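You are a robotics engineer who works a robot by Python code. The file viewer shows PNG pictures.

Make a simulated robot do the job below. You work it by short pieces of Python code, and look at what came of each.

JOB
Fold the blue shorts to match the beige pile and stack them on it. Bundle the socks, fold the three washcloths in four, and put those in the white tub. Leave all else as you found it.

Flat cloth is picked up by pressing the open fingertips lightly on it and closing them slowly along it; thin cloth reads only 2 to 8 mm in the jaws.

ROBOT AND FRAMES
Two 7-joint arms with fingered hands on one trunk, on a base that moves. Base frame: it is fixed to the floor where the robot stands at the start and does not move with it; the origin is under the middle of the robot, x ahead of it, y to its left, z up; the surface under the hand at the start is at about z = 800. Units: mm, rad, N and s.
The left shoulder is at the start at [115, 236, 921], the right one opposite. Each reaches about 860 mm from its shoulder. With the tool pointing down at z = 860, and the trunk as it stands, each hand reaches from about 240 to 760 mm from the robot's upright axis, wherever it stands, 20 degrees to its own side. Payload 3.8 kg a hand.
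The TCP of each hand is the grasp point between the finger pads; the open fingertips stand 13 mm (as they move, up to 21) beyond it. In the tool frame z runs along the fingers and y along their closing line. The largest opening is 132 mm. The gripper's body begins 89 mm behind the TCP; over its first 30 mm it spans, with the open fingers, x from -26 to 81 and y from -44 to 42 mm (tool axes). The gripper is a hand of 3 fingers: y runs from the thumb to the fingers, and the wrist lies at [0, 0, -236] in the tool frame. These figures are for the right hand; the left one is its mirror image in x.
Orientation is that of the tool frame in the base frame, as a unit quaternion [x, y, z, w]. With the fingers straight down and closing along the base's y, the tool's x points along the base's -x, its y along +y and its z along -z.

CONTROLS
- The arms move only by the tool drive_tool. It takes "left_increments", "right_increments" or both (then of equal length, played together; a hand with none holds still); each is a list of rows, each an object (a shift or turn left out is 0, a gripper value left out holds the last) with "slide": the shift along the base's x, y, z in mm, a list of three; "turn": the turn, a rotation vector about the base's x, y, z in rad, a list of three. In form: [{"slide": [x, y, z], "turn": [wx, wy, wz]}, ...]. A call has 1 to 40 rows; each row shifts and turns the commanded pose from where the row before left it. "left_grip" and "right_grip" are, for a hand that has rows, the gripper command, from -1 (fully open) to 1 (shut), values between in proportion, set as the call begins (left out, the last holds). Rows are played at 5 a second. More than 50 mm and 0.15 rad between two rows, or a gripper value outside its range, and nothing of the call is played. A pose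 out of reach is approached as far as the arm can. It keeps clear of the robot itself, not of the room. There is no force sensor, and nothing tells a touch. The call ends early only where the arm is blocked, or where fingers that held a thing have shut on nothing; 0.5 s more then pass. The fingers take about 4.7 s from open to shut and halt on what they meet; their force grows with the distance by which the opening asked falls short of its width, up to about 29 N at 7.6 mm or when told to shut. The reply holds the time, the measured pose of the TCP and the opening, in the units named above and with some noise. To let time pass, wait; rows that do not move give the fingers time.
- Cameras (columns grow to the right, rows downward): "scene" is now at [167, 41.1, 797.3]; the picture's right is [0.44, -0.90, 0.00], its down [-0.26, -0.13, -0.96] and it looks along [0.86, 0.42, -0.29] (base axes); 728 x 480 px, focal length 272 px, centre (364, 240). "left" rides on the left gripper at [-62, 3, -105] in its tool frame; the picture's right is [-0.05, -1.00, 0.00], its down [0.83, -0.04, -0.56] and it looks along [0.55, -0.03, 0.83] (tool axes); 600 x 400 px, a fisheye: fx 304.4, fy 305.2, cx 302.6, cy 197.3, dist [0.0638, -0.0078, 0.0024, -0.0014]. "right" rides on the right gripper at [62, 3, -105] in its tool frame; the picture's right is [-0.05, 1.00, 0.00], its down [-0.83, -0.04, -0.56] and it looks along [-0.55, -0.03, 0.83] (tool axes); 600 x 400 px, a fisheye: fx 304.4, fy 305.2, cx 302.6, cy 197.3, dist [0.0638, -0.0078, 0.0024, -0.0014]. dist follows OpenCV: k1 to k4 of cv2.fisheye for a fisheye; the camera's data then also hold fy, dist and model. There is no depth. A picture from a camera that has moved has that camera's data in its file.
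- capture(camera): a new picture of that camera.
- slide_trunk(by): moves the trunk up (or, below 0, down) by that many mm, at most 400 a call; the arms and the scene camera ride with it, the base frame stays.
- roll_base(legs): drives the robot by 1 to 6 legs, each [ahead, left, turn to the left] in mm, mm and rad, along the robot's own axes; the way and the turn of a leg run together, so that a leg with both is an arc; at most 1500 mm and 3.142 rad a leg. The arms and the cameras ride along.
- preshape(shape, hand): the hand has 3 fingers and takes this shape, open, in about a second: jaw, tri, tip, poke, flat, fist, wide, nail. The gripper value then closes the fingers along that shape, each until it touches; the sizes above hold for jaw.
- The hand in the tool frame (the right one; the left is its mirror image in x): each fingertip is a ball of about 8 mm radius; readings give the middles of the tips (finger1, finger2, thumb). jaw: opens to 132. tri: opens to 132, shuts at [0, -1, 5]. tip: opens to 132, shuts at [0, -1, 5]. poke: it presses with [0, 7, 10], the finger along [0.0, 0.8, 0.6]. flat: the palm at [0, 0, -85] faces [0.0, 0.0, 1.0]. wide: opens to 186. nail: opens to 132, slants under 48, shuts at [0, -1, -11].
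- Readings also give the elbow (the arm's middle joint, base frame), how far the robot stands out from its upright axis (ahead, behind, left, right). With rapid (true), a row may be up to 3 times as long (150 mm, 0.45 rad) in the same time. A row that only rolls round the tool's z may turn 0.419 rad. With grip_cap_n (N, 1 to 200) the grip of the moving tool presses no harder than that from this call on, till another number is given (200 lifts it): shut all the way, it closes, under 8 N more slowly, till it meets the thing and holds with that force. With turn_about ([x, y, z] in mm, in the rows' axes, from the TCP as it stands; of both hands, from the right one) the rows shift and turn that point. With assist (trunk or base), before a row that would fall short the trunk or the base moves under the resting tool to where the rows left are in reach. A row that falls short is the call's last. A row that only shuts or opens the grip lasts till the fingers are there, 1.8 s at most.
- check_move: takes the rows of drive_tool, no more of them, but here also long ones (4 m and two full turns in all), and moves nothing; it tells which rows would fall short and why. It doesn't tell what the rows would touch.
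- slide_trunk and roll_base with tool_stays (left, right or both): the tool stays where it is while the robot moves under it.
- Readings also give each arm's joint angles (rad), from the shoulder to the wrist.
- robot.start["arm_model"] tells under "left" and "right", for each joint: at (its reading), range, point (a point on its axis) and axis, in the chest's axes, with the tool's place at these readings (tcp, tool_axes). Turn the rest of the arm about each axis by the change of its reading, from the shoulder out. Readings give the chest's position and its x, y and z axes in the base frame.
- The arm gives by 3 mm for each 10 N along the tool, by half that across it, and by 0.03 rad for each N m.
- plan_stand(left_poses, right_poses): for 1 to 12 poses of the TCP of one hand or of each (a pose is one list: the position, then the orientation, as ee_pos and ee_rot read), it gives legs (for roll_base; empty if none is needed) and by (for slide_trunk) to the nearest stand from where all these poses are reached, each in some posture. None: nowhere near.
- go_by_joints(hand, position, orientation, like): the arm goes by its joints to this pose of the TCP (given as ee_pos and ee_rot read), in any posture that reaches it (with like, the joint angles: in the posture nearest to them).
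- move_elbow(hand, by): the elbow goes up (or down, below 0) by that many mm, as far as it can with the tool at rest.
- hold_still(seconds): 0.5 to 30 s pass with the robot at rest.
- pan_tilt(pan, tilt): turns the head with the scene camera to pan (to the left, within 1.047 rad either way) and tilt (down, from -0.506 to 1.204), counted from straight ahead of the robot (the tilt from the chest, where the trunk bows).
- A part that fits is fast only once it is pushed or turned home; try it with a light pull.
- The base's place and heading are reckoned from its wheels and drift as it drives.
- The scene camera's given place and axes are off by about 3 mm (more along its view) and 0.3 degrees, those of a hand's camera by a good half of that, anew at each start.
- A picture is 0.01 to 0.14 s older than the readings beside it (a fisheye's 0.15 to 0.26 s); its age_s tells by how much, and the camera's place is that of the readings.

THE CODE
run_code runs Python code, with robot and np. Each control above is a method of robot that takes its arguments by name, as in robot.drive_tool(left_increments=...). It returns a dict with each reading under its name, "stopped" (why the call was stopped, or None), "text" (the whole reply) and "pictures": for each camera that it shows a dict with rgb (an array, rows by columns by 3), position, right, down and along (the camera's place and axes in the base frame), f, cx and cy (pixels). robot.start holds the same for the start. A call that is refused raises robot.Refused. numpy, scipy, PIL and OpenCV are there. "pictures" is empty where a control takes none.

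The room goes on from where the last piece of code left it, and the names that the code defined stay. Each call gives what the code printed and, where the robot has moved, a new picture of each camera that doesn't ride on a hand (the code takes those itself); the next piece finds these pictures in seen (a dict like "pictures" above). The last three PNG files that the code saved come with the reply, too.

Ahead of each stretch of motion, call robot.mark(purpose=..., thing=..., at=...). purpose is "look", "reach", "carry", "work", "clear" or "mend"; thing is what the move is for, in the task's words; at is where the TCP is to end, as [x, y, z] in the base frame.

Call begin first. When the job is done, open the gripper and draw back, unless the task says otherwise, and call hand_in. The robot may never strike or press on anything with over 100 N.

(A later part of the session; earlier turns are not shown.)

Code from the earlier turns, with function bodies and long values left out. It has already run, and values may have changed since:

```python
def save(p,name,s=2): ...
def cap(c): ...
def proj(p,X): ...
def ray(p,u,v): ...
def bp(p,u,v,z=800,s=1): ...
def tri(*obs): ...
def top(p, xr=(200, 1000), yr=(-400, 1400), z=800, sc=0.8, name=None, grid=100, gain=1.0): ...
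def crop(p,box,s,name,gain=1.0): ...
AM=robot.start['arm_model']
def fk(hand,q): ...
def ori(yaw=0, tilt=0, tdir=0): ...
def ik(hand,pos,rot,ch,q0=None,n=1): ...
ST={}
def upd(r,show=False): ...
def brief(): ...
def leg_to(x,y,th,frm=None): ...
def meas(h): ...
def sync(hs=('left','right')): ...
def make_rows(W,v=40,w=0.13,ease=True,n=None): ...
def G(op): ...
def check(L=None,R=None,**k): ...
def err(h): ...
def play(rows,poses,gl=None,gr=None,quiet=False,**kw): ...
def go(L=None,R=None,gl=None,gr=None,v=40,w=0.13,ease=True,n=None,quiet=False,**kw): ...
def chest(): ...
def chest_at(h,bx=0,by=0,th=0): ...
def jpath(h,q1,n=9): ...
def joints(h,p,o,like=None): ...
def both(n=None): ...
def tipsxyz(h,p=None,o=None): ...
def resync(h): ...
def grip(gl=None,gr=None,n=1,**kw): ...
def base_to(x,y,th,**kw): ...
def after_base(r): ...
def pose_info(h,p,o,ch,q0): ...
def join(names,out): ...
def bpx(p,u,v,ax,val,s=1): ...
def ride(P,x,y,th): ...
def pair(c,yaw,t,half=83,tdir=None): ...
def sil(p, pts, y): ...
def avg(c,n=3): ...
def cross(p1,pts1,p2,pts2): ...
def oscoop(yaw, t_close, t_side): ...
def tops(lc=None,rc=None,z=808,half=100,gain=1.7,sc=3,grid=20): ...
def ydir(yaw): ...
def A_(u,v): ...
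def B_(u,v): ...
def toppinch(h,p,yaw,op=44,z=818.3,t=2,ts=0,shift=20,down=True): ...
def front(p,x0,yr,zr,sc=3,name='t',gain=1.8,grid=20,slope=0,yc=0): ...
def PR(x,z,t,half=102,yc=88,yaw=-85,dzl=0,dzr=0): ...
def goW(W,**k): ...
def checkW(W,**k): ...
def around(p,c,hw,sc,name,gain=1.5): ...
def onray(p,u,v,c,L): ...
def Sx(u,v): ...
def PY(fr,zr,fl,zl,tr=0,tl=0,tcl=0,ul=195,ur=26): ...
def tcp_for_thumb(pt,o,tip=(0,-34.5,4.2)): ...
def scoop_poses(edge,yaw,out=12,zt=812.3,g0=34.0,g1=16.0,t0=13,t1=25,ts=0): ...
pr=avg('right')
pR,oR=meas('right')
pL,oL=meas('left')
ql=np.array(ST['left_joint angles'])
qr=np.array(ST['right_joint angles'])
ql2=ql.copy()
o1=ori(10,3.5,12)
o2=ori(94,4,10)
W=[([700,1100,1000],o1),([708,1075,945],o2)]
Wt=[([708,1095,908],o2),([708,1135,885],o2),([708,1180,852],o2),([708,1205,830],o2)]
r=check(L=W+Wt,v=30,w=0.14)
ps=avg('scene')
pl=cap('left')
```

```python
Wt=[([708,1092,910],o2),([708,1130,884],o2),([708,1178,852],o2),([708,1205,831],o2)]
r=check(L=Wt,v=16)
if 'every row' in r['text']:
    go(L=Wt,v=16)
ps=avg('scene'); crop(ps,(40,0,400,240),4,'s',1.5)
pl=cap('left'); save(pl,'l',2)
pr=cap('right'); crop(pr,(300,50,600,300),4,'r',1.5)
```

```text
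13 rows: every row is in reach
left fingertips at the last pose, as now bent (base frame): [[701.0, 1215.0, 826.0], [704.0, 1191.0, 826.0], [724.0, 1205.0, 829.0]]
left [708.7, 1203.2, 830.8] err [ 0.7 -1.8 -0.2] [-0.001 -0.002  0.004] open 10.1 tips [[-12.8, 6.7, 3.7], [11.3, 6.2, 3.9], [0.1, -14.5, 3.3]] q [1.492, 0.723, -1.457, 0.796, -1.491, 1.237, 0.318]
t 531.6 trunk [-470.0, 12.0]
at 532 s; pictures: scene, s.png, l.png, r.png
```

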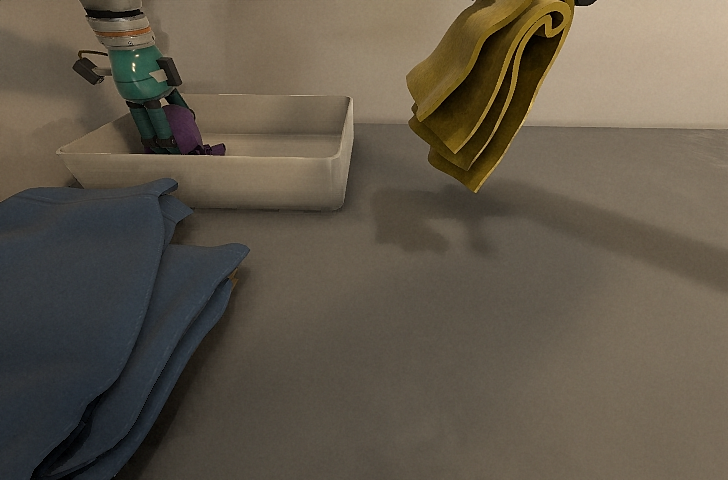

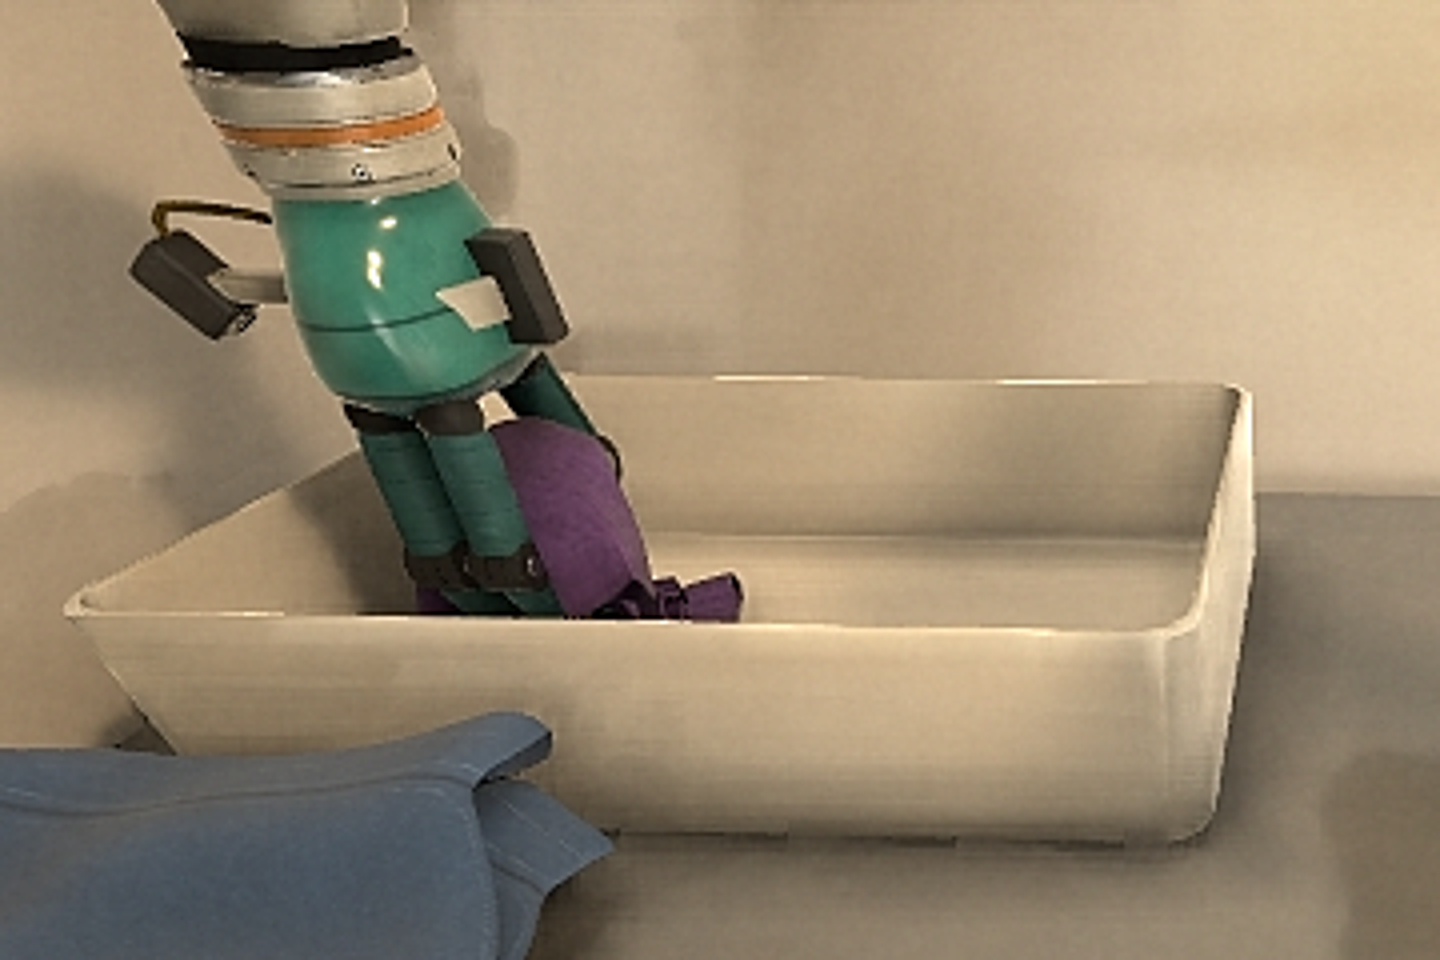

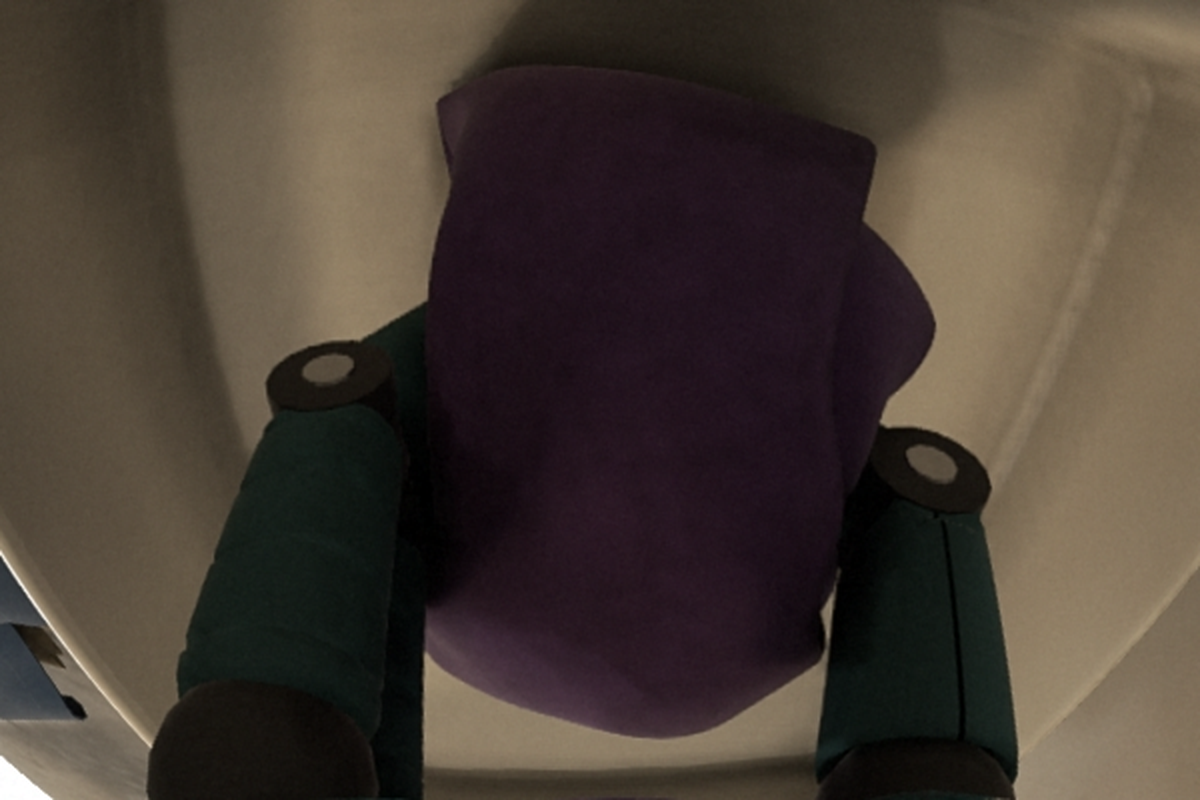

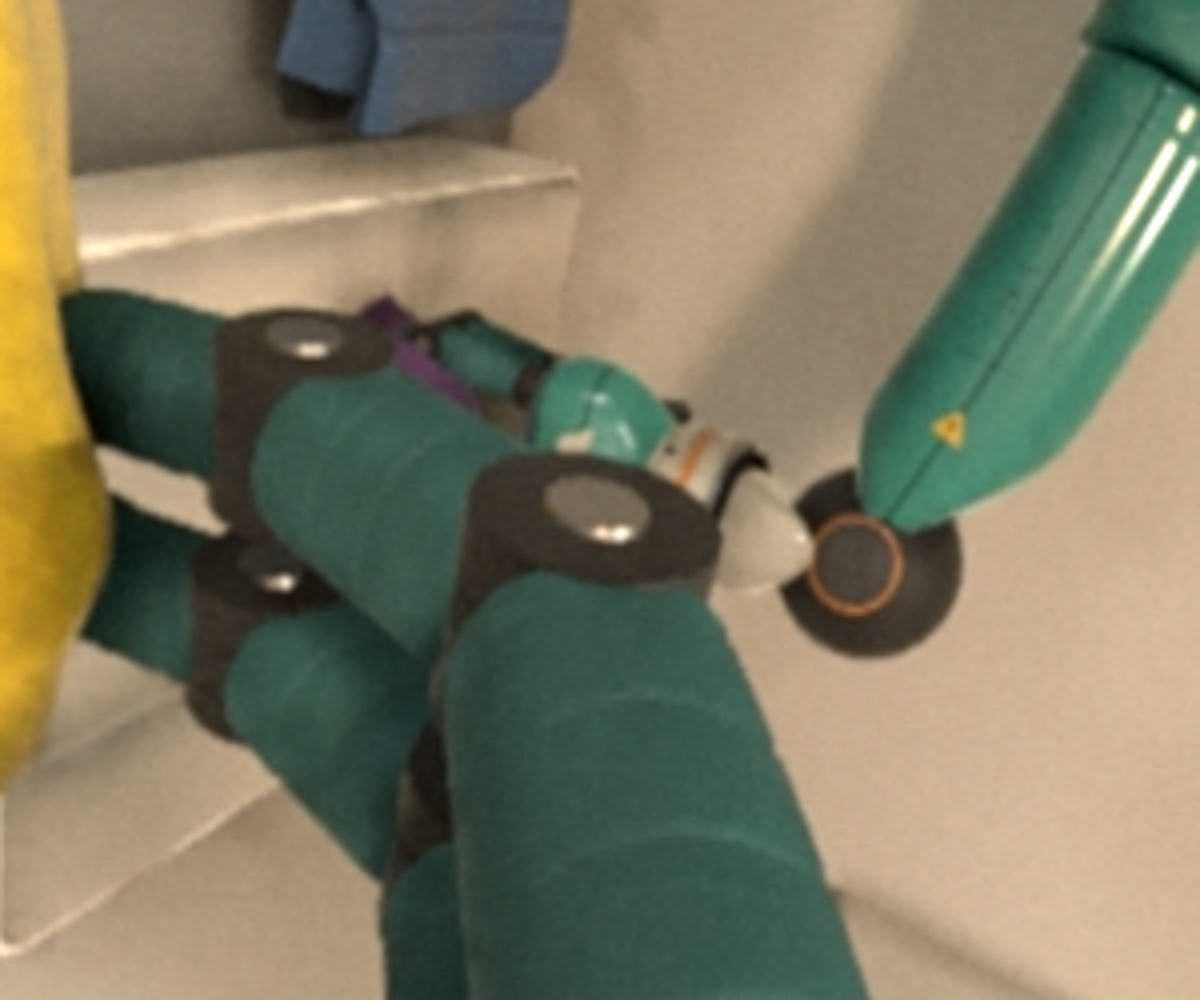

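```python
go(L=[([709,1211,829],o2)],n=1,ease=False,quiet=True)
robot.mark(purpose='clear',thing='bundled socks',at=[709,1211,829])
grip(gl=122,n=14)
ps=avg('scene'); crop(ps,(40,0,400,240),4,'s',1.5)
pl=cap('left'); save(pl,'l',2)
```

```text
left [709.4, 1209.2, 829.3] err [ 0.4 -1.8  0.3] [ 0.    -0.003  0.005] open 121.9 [[-12.0, 69.1, 5.3], [12.2, 69.6, 4.9], [0.7, -70.1, 3.7]]
t 536.2
at 536 s; pictures: scene, s.png, l.png
```

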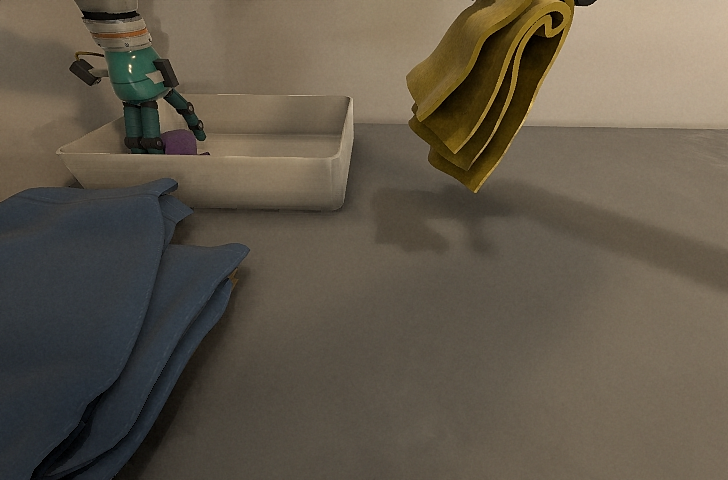

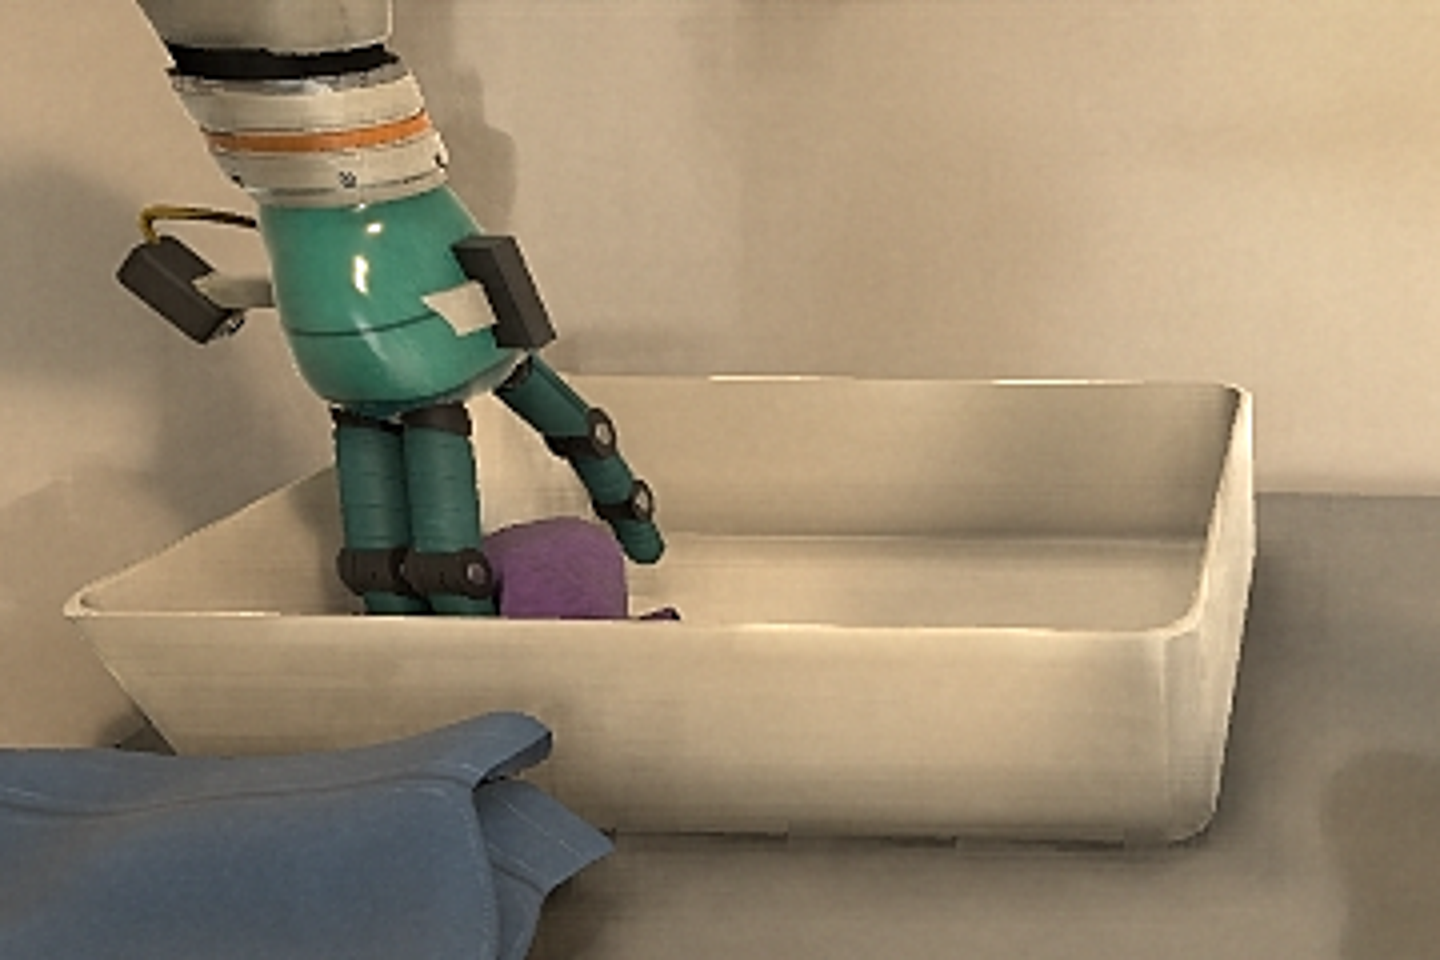

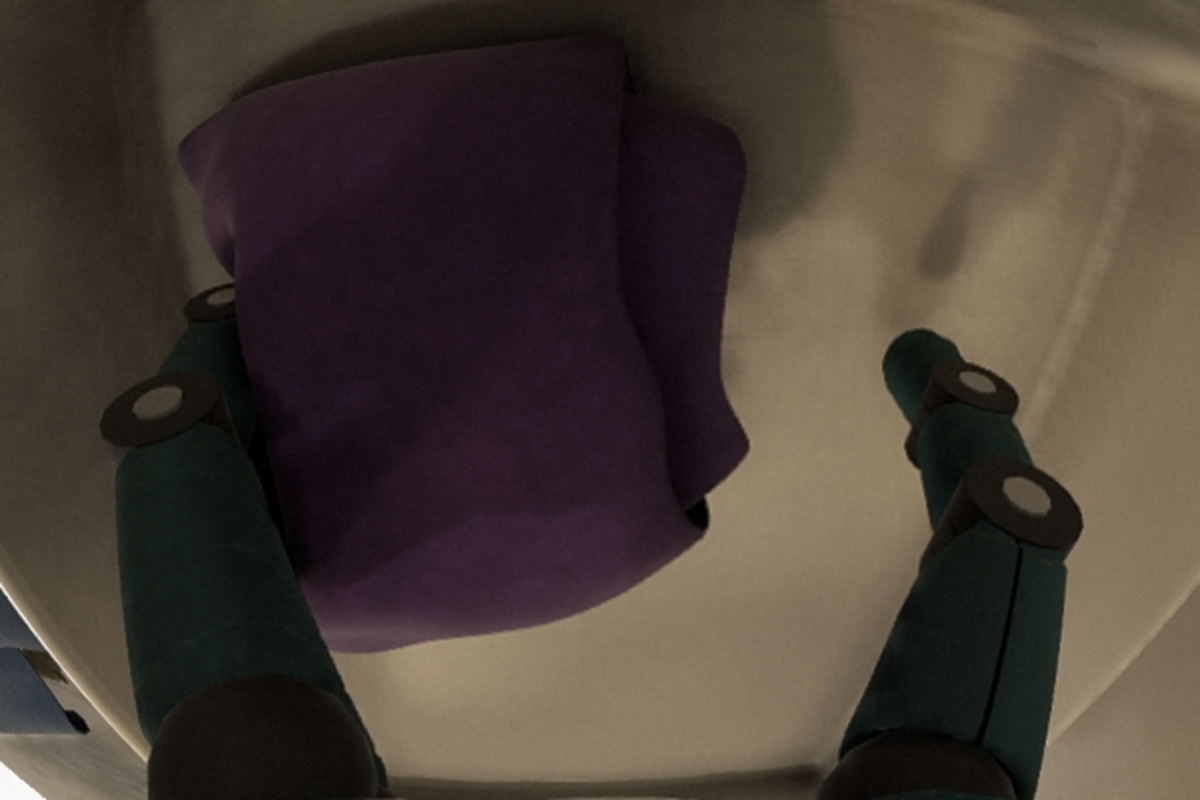

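```python
print(tipsxyz('left'))
for z in (820,835,850): print(z,[bp(pl,u,v,z,2).round()[:2].tolist() for u,v in [(180,152),(236,280),(262,420),(300,590),(620,45),(745,165),(748,445),(705,530),(350,652)]])
print('rim',[bp(pl,u,v,882,2).round()[:2].tolist() for u,v in [(0,585),(140,745)]],'floor edge',[bp(pl,u,v,808,2).round()[:2].tolist() for u,v in [(150,20),(185,250),(880,10),(1130,100),(1050,400)]])
crop(pl,(40,40,260,360),4,'l',2.5)
```

```text
[[ 640.2 1216.1  819.1]
 [ 641.4 1191.9  819.3]
 [ 779.4 1213.8  830.7]]
820 [[620.0, 1244.0], [630.0, 1216.0], [630.0, 1180.0], [627.0, 1115.0], [705.0, 1267.0], [732.0, 1248.0], [749.0, 1181.0], [745.0, 1151.0], [637.0, 1082.0]]
835 [[630.0, 1247.0], [638.0, 1223.0], [638.0, 1191.0], [636.0, 1135.0], [704.0, 1267.0], [727.0, 1251.0], [742.0, 1193.0], [738.0, 1167.0], [645.0, 1106.0]]
850 [[640.0, 1250.0], [647.0, 1230.0], [646.0, 1203.0], [644.0, 1155.0], [702.0, 1267.0], [722.0, 1253.0], [735.0, 1204.0], [732.0, 1182.0], [652.0, 1131.0]]
rim [[597.0, 1184.0], [602.0, 1124.0]] floor edge [[608.0, 1270.0], [610.0, 1218.0], [758.0, 1284.0], [838.0, 1287.0], [856.0, 1195.0]]
at 536 s; pictures: l.png
```

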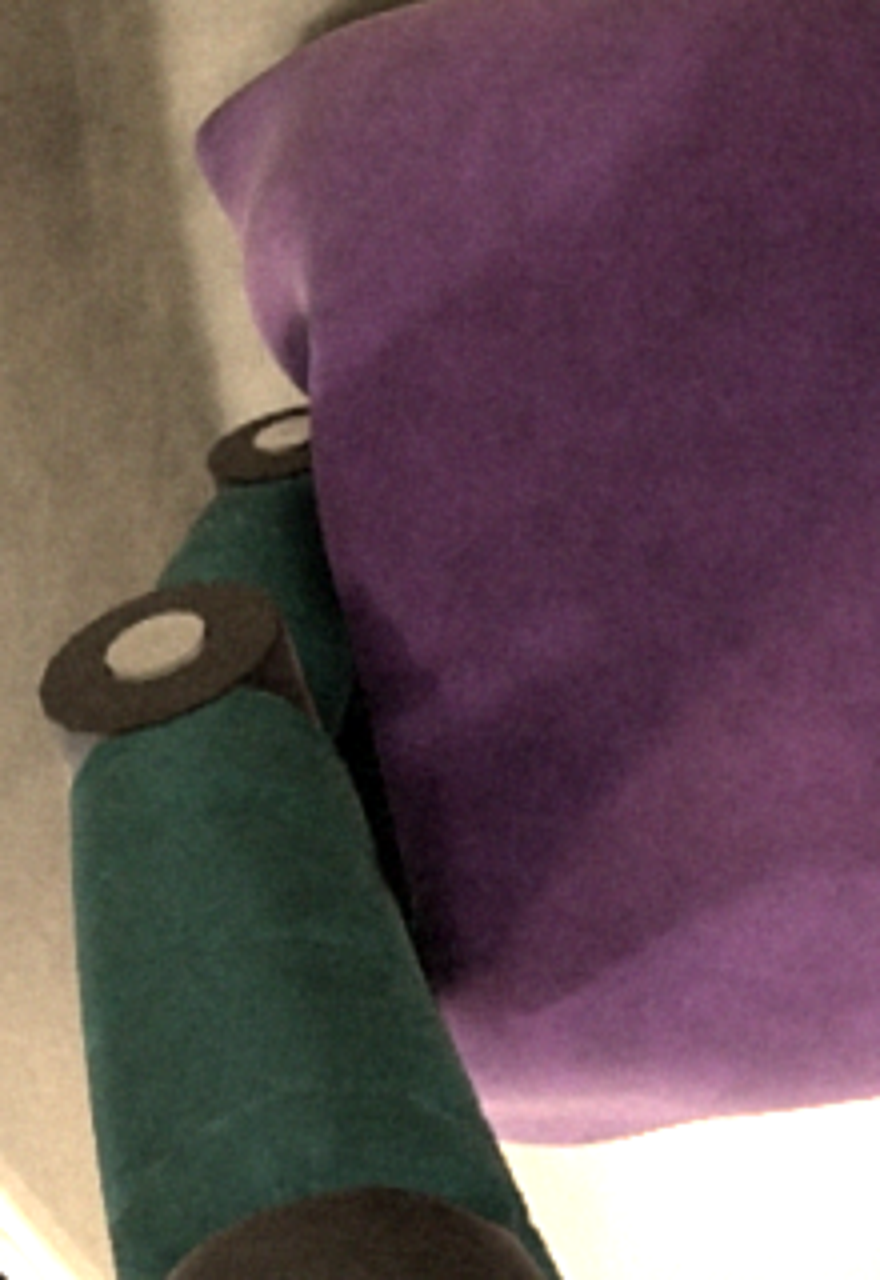

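```python
W=[([699,1211,832],o2),([698,1211,875],o2),([695,1222,950],o2),([690,1232,1025],o2)]
r=check(L=W,v=22)
if 'every row' in r['text']:
    robot.mark(purpose='clear',thing='bundled socks',at=[690,1232,1025])
    go(L=W[:1],n=1,ease=False,quiet=True)
    go(L=W[1:],v=28)
print(ST['left_elbow'])
pl=avg('left'); save(pl,'l',2)
top(pl,xr=(560,900),yr=(900,1320),z=825,sc=2.5,name='lt',grid=20,gain=1.5)
```

```text
11 rows: every row is in reach
left fingertips at the last pose, as now bent (base frame): [[621.0, 1238.0, 1015.0], [622.0, 1214.0, 1015.0], [760.0, 1235.0, 1026.0]]
left [690.6, 1229.9, 1025.5] err [ 0.6 -2.1  0.5] [-0.001 -0.004 -0.001] open 121.9 tips [[-12.0, 69.1, 5.3], [12.2, 69.6, 4.9], [0.7, -70.1, 3.7]] q [1.749, 0.956, -1.391, 0.984, -1.424, 1.548, 0.337]
t 539.1 trunk [-470.0, 12.0]
[378.8, 1278.0, 1242.9]
at 539 s; pictures: scene, l.png, lt.png
```

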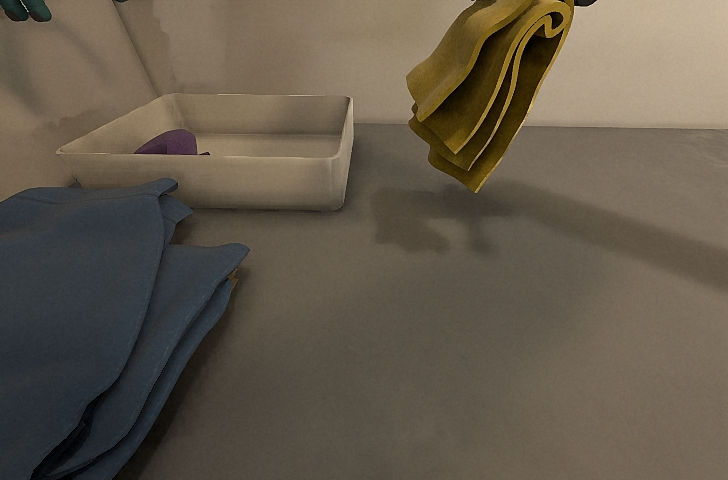

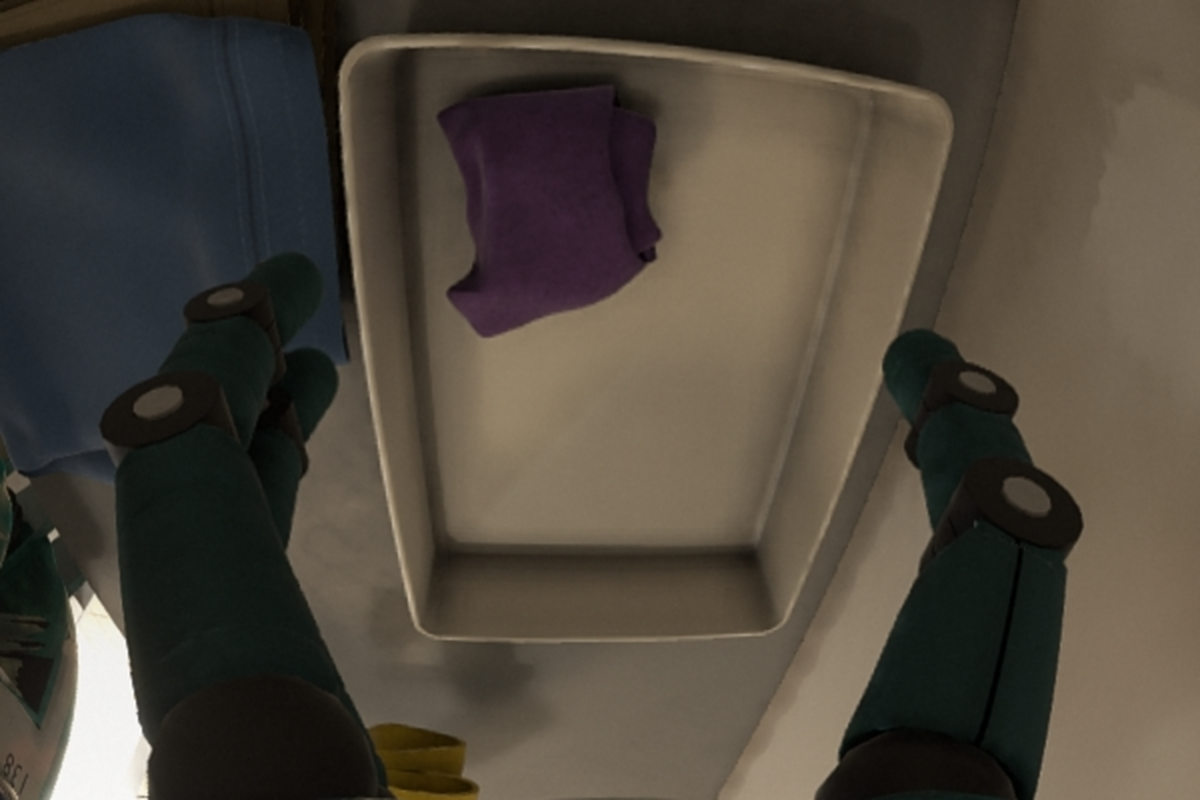

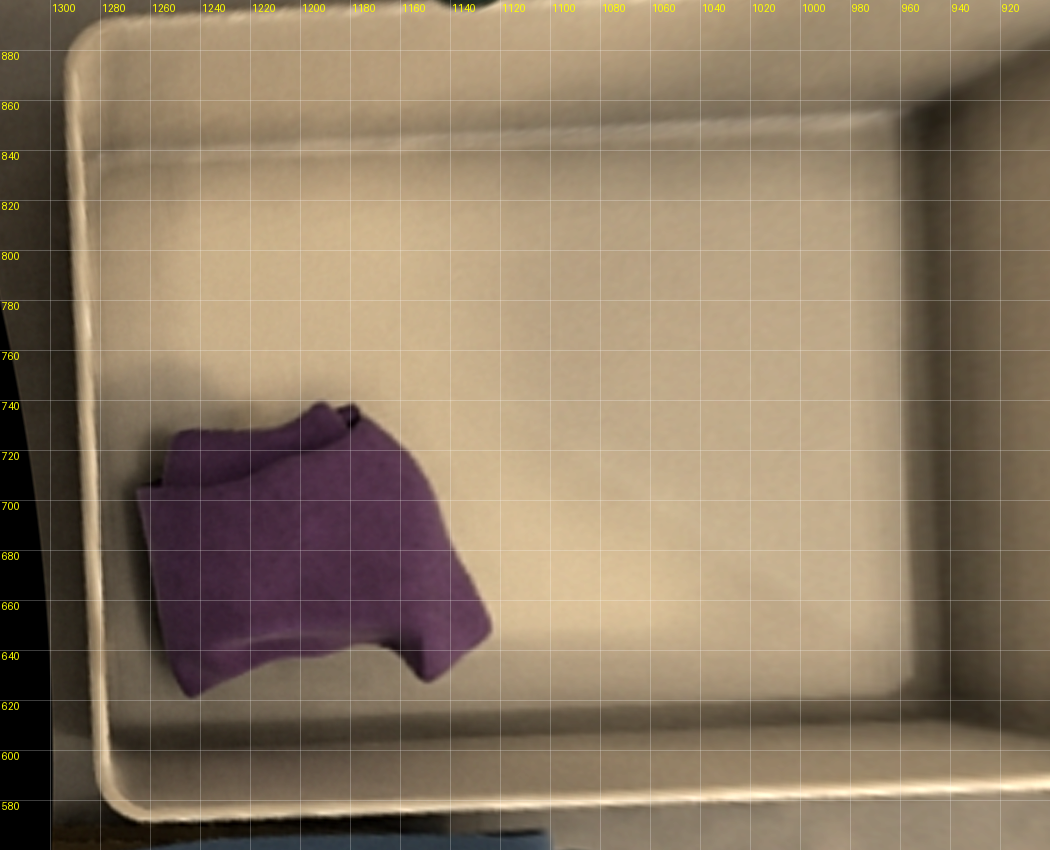

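```python
ql=np.array(ST['left_joint angles']); qr=np.array(ST['right_joint angles'])
for b in [(120,880,0.2),(120,885,0.25),(120,880,0.3)]:
    ch=chest_at(250,*b); print('base',b)
    pose_info('left',np.array([690,1232,1025.]),o2,ch,ql)
    pose_info('right',np.array([742,1004,830.]),oscoop(2,22,0),ch,qr)
    pose_info('right',np.array([730,1105,925.]),oscoop(2,42,0),ch,qr)
    pose_info('right',np.array([725,1110,1000.]),oscoop(2,42,0),ch,qr)
print('rim',[bp(pl,u,v,882,2).round()[:2].tolist() for u,v in [(430,636),(600,638),(770,630),(400,560),(830,500)]])
```

```text
base (120, 880, 0.2)
left [ 690. 1232. 1025.] e 0 q [ 1.76  0.8  -1.4   0.89 -1.42  1.55  0.33] elbow [ 380. 1279. 1241.] wrist [ 674. 1229. 1261.] d 585
right [ 742. 1004.  830.] e 0 q [ 1.5   0.15 -0.93  0.27  1.49 -1.22 -1.12] elbow [ 486.  779. 1110.] wrist [ 745.  915. 1049.] d 622
right [ 730. 1105.  925.] e 0 q [ 1.52  0.16 -0.78  0.42  1.63 -1.14 -1.07] elbow [ 489.  779. 1123.] wrist [ 736.  947. 1101.] d 619
right [ 725. 1110. 1000.] e 0 q [ 1.59  0.24 -0.78  0.58  1.62 -1.21 -0.9 ] elbow [ 500.  763. 1151.] wrist [ 731.  952. 1176.] d 611
base (120, 885, 0.25)
left [ 690. 1232. 1025.] e 0 q [ 1.79  0.69 -1.4   0.78 -1.43  1.56  0.29] elbow [ 378. 1265. 1239.] wrist [ 674. 1229. 1261.] d 596
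right [ 742. 1004.  830.] e 0 q [ 1.38  0.34 -0.94  0.61  1.45 -1.23 -0.93] elbow [ 509.  737. 1090.] wrist [ 745.  915. 1049.] d 609
right [ 730. 1105.  925.] e 0 q [ 1.43  0.3  -0.79  0.67  1.6  -1.13 -0.93] elbow [ 509.  752. 1104.] wrist [ 736.  947. 1101.] d 605
right [ 725. 1110. 1000.] e 0 q [ 1.51  0.36 -0.78  0.77  1.6  -1.21 -0.8 ] elbow [ 518.  745. 1137.] wrist [ 731.  952. 1176.] d 597
base (120, 880, 0.3)
left [ 690. 1232. 1025.] e 0 q [ 1.81  0.57 -1.4   0.62 -1.43  1.57  0.2 ] elbow [ 376. 1238. 1236.] wrist [ 674. 1229. 1261.] d 609
right [ 742. 1004.  830.] e 0 q [ 1.34  0.43 -0.94  0.74  1.44 -1.23 -0.86] elbow [ 521.  720. 1083.] wrist [ 745.  915. 1049.] d 599
right [ 730. 1105.  925.] e 0 q [ 1.38  0.38 -0.79  0.78  1.58 -1.12 -0.86] elbow [ 521.  738. 1096.] wrist [ 736.  947. 1101.] d 596
right [ 725. 1110. 1000.] e 0 q [ 1.47  0.43 -0.78  0.87  1.59 -1.2  -0.73] elbow [ 530.  734. 1131.] wrist [ 731.  952. 1176.] d 588
rim [[614.0, 916.0], [734.0, 922.0], [861.0, 928.0], [602.0, 997.0], [859.0, 1061.0]]
at 539 s; pictures: none, as the robot has not moved
```

```python
robot.mark(purpose='carry',thing='yellow washcloth into the white tub',at=[742,1004,832])
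base_to(120,880,0.29,tool_stays='left')
oy=oscoop(2,42,0)
W=[([680,1000,1030],oy),([722,1085,990],oy),([730,1112,945],oy)]
r=check(R=W+[([734,1088,908],oscoop(2,41,0)),([739,1045,866],oscoop(2,34,0)),([742,1004,832],oscoop(2,24,0))],v=30)
if 'every row' in r['text']:
    go(R=W,v=30)
pl=avg('left'); save(pl,'l',2)
ps=avg('scene'); crop(ps,(120,0,480,240),4,'s',1.5)
pr=cap('right'); save(pr,'r',2)
```

```text
left [691.1, 1229.2, 1025.4] [0.731, -0.681, 0.021, -0.027] open 121.9 q [1.822, 0.621, -1.386, 0.705, -1.436, 1.571, 0.251] elbow [378.0, 1251.1, 1236.8]
right [589.4, 902.7, 1034.1] [-0.137, 0.924, 0.353, -0.052] open 9.4 q [1.073, 1.028, -0.534, 1.82, 1.843, -1.382, -0.663] elbow [496.1, 510.0, 1104.0]
t 541.2 base [119.3, 880.9, 0.288] trunk [-470.0, 12.0]
17 rows: every row is in reach
right fingertips at the last pose, as now bent (base frame): [[729.0, 1015.0, 831.0], [753.0, 1015.0, 831.0], [742.0, 991.0, 823.0]]
right [730.4, 1111.7, 944.9] err [ 0.4 -0.3 -0.1] [-0.001  0.001  0.002] open 9.1 tips [[12.2, 9.6, 4.5], [-11.1, 8.4, 4.6], [-0.2, -15.2, 3.4]] q [1.426, 0.365, -0.747, 0.791, 1.531, -1.159, -0.826]
t 544.3 trunk [-470.0, 12.0]
at 545 s; pictures: scene, l.png, s.png, r.png
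```

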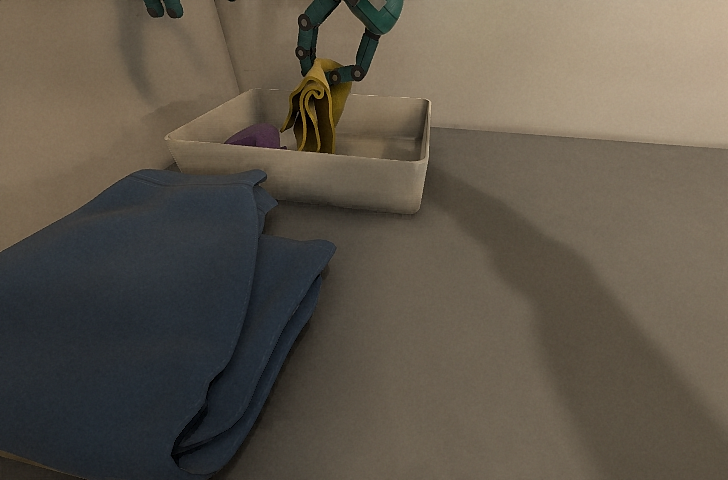

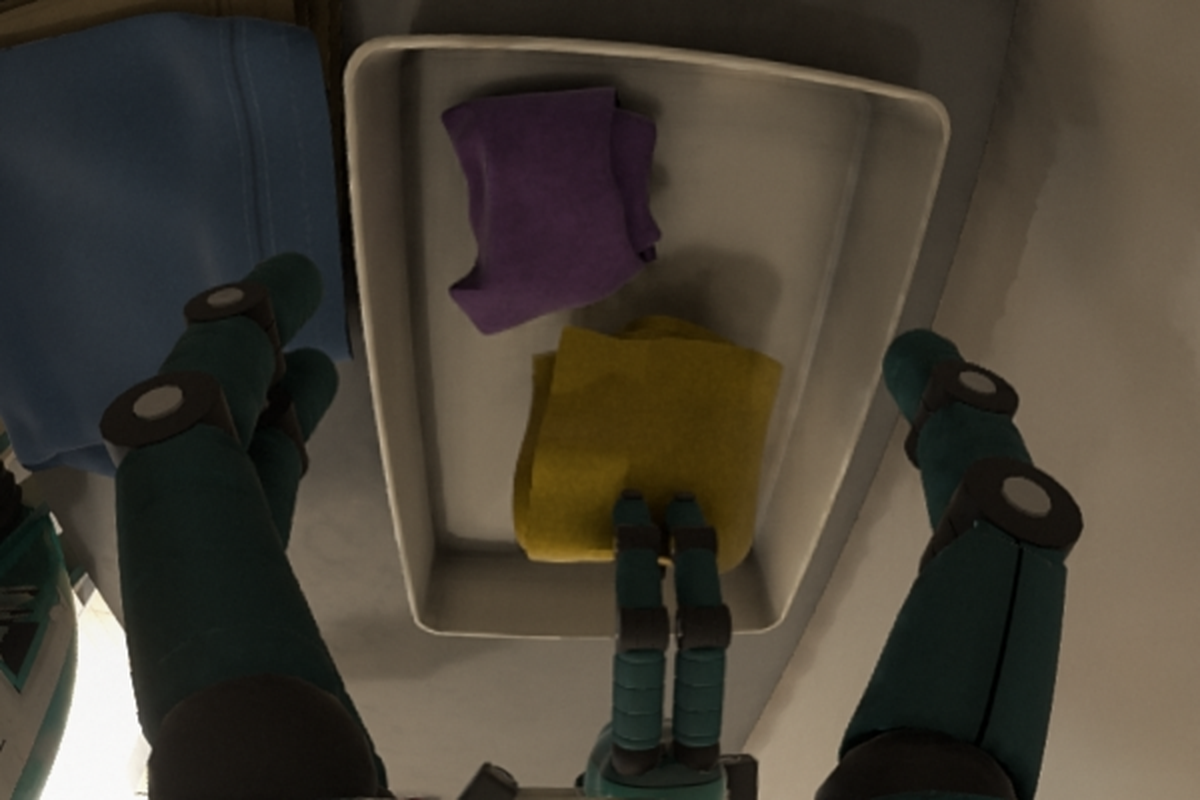

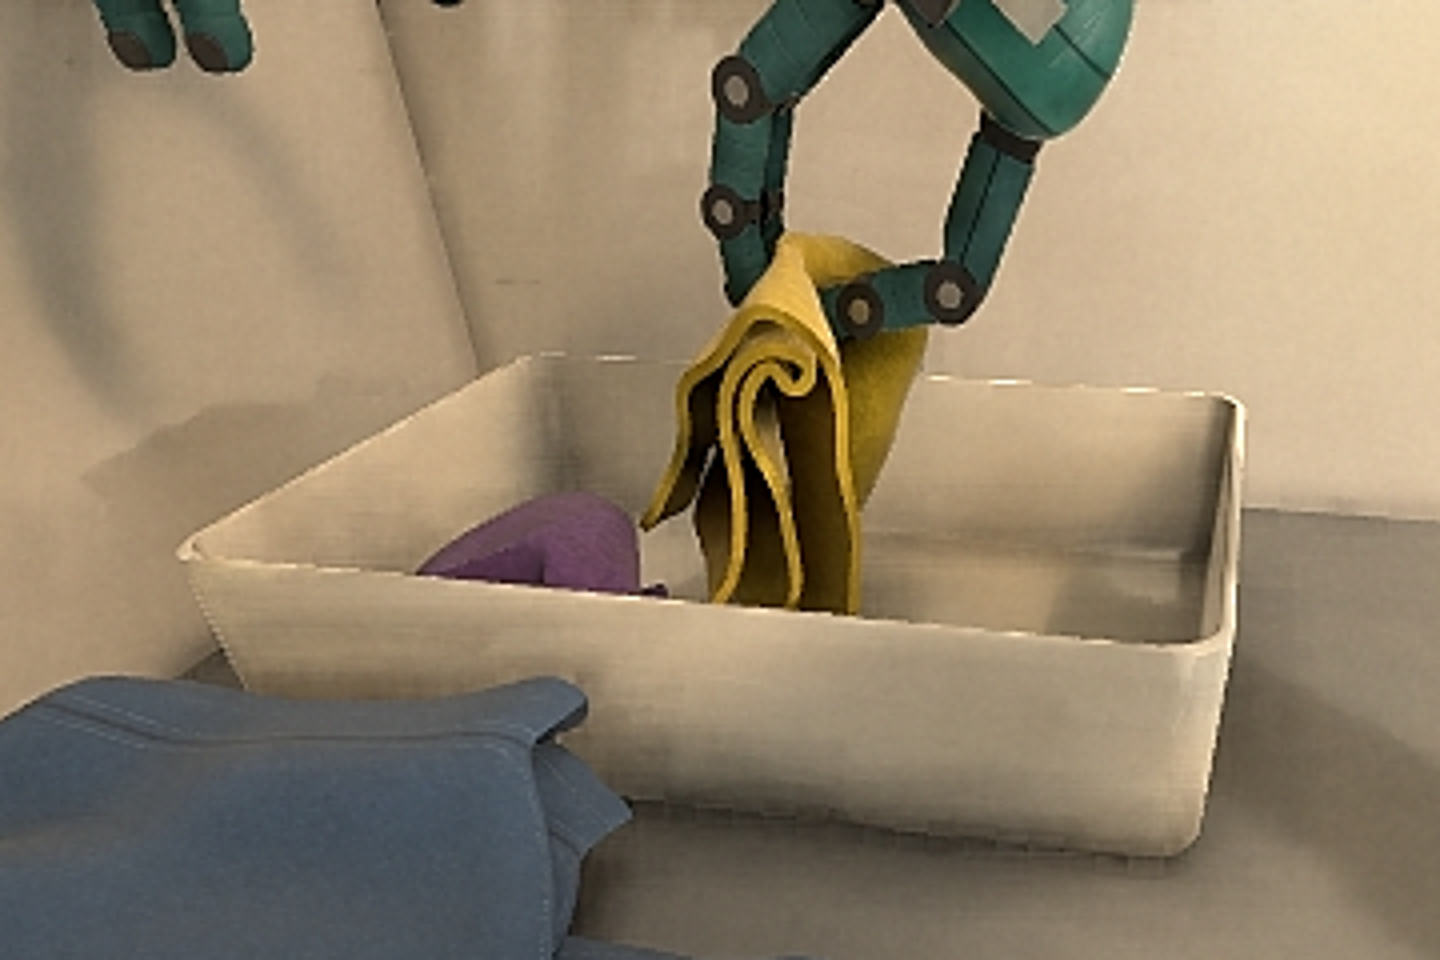

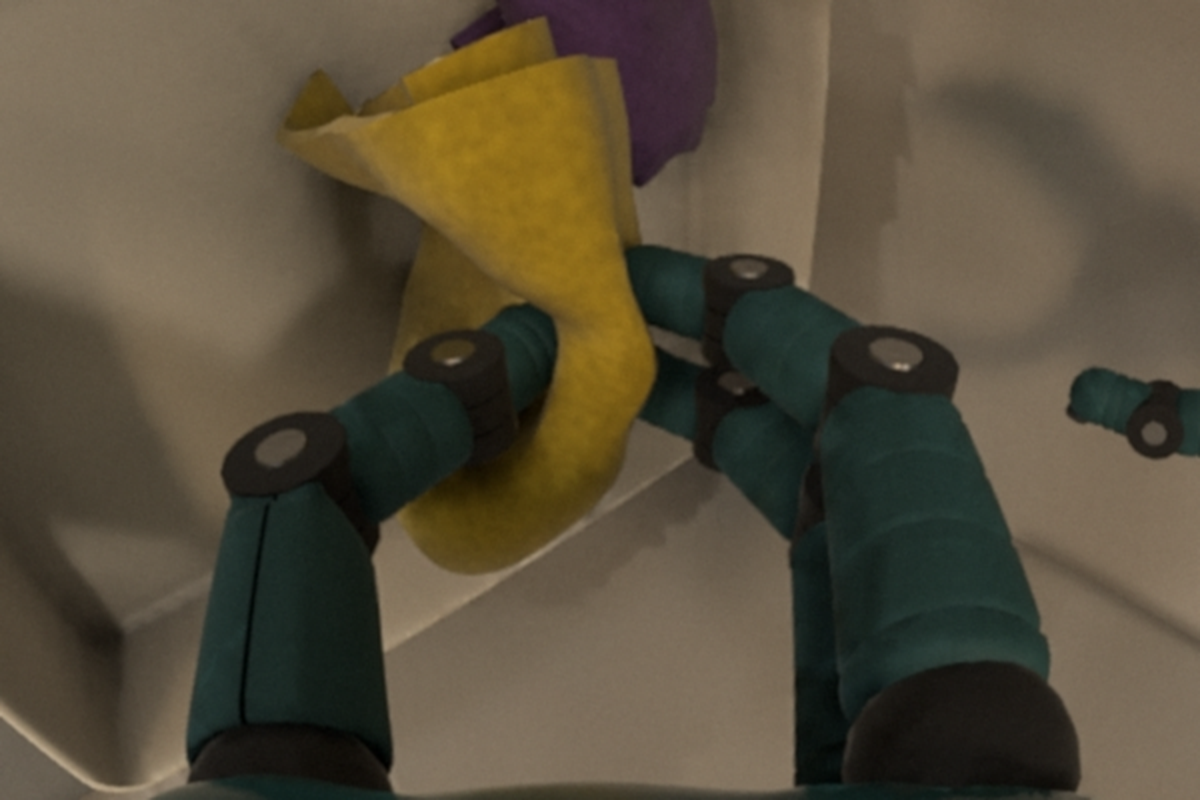

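```python
pR,oR=meas('right')
def atx(p,u,v,x):
    d=ray(p,u,v); return p['position']+d*(x-p['position'][0])/d[0]
for z in (815,825,835): print('corner',z,(bp(pr,320,70,z,2)-pR).round())
sc=lambda u,v:(120+(u+.5)/4-.5,(v+.5)/4-.5)
for n,(u,v),x in [('top',(645,528),668),('2nd',(720,600),665),('3rd',(795,605),665),('bot',(855,610),670),('loop',(790,370),665),('far top',(925,330),780),('far low',(865,500),785)]:
    print(n,(atx(ps,*sc(u,v),x)-pR).round())
print('top near corner',tri((ps,*sc(645,528)),(pl,563,328,2)),tri((pr,585,57,2),(pl,563,328,2)))
print('2nd near corner',tri((pr,547,18,2),(pl,533,355,2)))
for z in (840,860,880): print(z,(bp(pl,782,365,z,2)-pR).round(),(bp(pl,665,316,z,2)-pR).round())
qr=np.array(ST['right_joint angles']); ch=chest()
for p,y in [([780,1165,940],-28),([765,1160,940],-20),([750,1150,940],-15),([765,1170,975],-22)]:
    pose_info('right',np.array(p,float),oscoop(y,45,0),ch,qr)
```

```text
corner 815 [ -61.   -6. -130.]
corner 825 [ -61.   -9. -120.]
corner 835 [ -61.  -12. -110.]
top [-62.  35. -70.]
2nd [-65.   8. -94.]
3rd [-65. -22. -93.]
bot [-60. -44. -95.]
loop [-65. -30. -12.]
far top [ 50. -43. -26.]
far low [ 55. -10. -98.]
top near corner (array([ 688.8, 1156.5,  867.2]), [2.8, 2.8]) (array([ 681.4, 1161.7,  882.5]), [8.4, 8.4])
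2nd near corner (array([ 669.4, 1147.2,  884.5]), [7.6, 7.6])
840 [  90.   17. -105.] [  15.   40. -105.]
860 [ 80.  28. -85.] [ 10.  50. -85.]
880 [ 70.  39. -65.] [  6.  59. -65.]
right [ 780. 1165.  940.] e 0 q [ 1.48  0.23 -0.83  0.71  1.16 -0.85 -0.17] elbow [ 509.  788. 1105.] wrist [ 701. 1017. 1107.] d 602
right [ 765. 1160.  940.] e 0 q [ 1.45  0.27 -0.81  0.75  1.28 -0.89 -0.36] elbow [ 513.  776. 1101.] wrist [ 708. 1003. 1107.] d 598
right [ 750. 1150.  940.] e 0 q [ 1.41  0.31 -0.79  0.85  1.32 -0.94 -0.43] elbow [ 517.  758. 1092.] wrist [ 707.  988. 1107.] d 590
right [ 765. 1170.  975.] e 0 q [ 1.51  0.27 -0.81  0.77  1.25 -0.93 -0.26] elbow [ 515.  783. 1119.] wrist [ 702. 1015. 1142.] d 597
at 545 s; pictures: none, as the robot has not moved
```

```python
W=[([752,1136,955],oscoop(-8,44,0)),([760,1138,932],oscoop(-10,44,0)),([759,1108,920],oscoop(-8,44,0)),([757,1065,897],oscoop(-3,38,0))]
W2=[([756,1035,868],oscoop(0,26,0)),([755,1023,846],oscoop(2,14,0))]
r=check(R=W+W2,v=16,w=0.08)
if 'every row' in r['text']:
    go(R=W,v=14,w=0.08)
pl=avg('left'); crop(pl,(150,20,480,350),3,'l',1.8)
ps=avg('scene'); crop(ps,(120,0,480,240),4,'s',1.5)
pr=cap('right'); save(pr,'r',2)
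```

```text
17 rows: every row is in reach
right fingertips at the last pose, as now bent (base frame): [[742.0, 1033.0, 844.0], [766.0, 1033.0, 844.0], [755.0, 1009.0, 840.0]]
right [756.6, 1065.3, 897.3] err [-0.4  0.3  0.3] [-0.001  0.003 -0.006] open 8.9 tips [[12.2, 9.6, 4.5], [-12.0, 8.0, 4.8], [0.0, -14.8, 3.6]] q [1.367, 0.421, -0.801, 0.785, 1.511, -1.115, -0.803]
t 548.0 trunk [-470.0, 12.0]
at 548 s; pictures: scene, l.png, s.png, r.png
```

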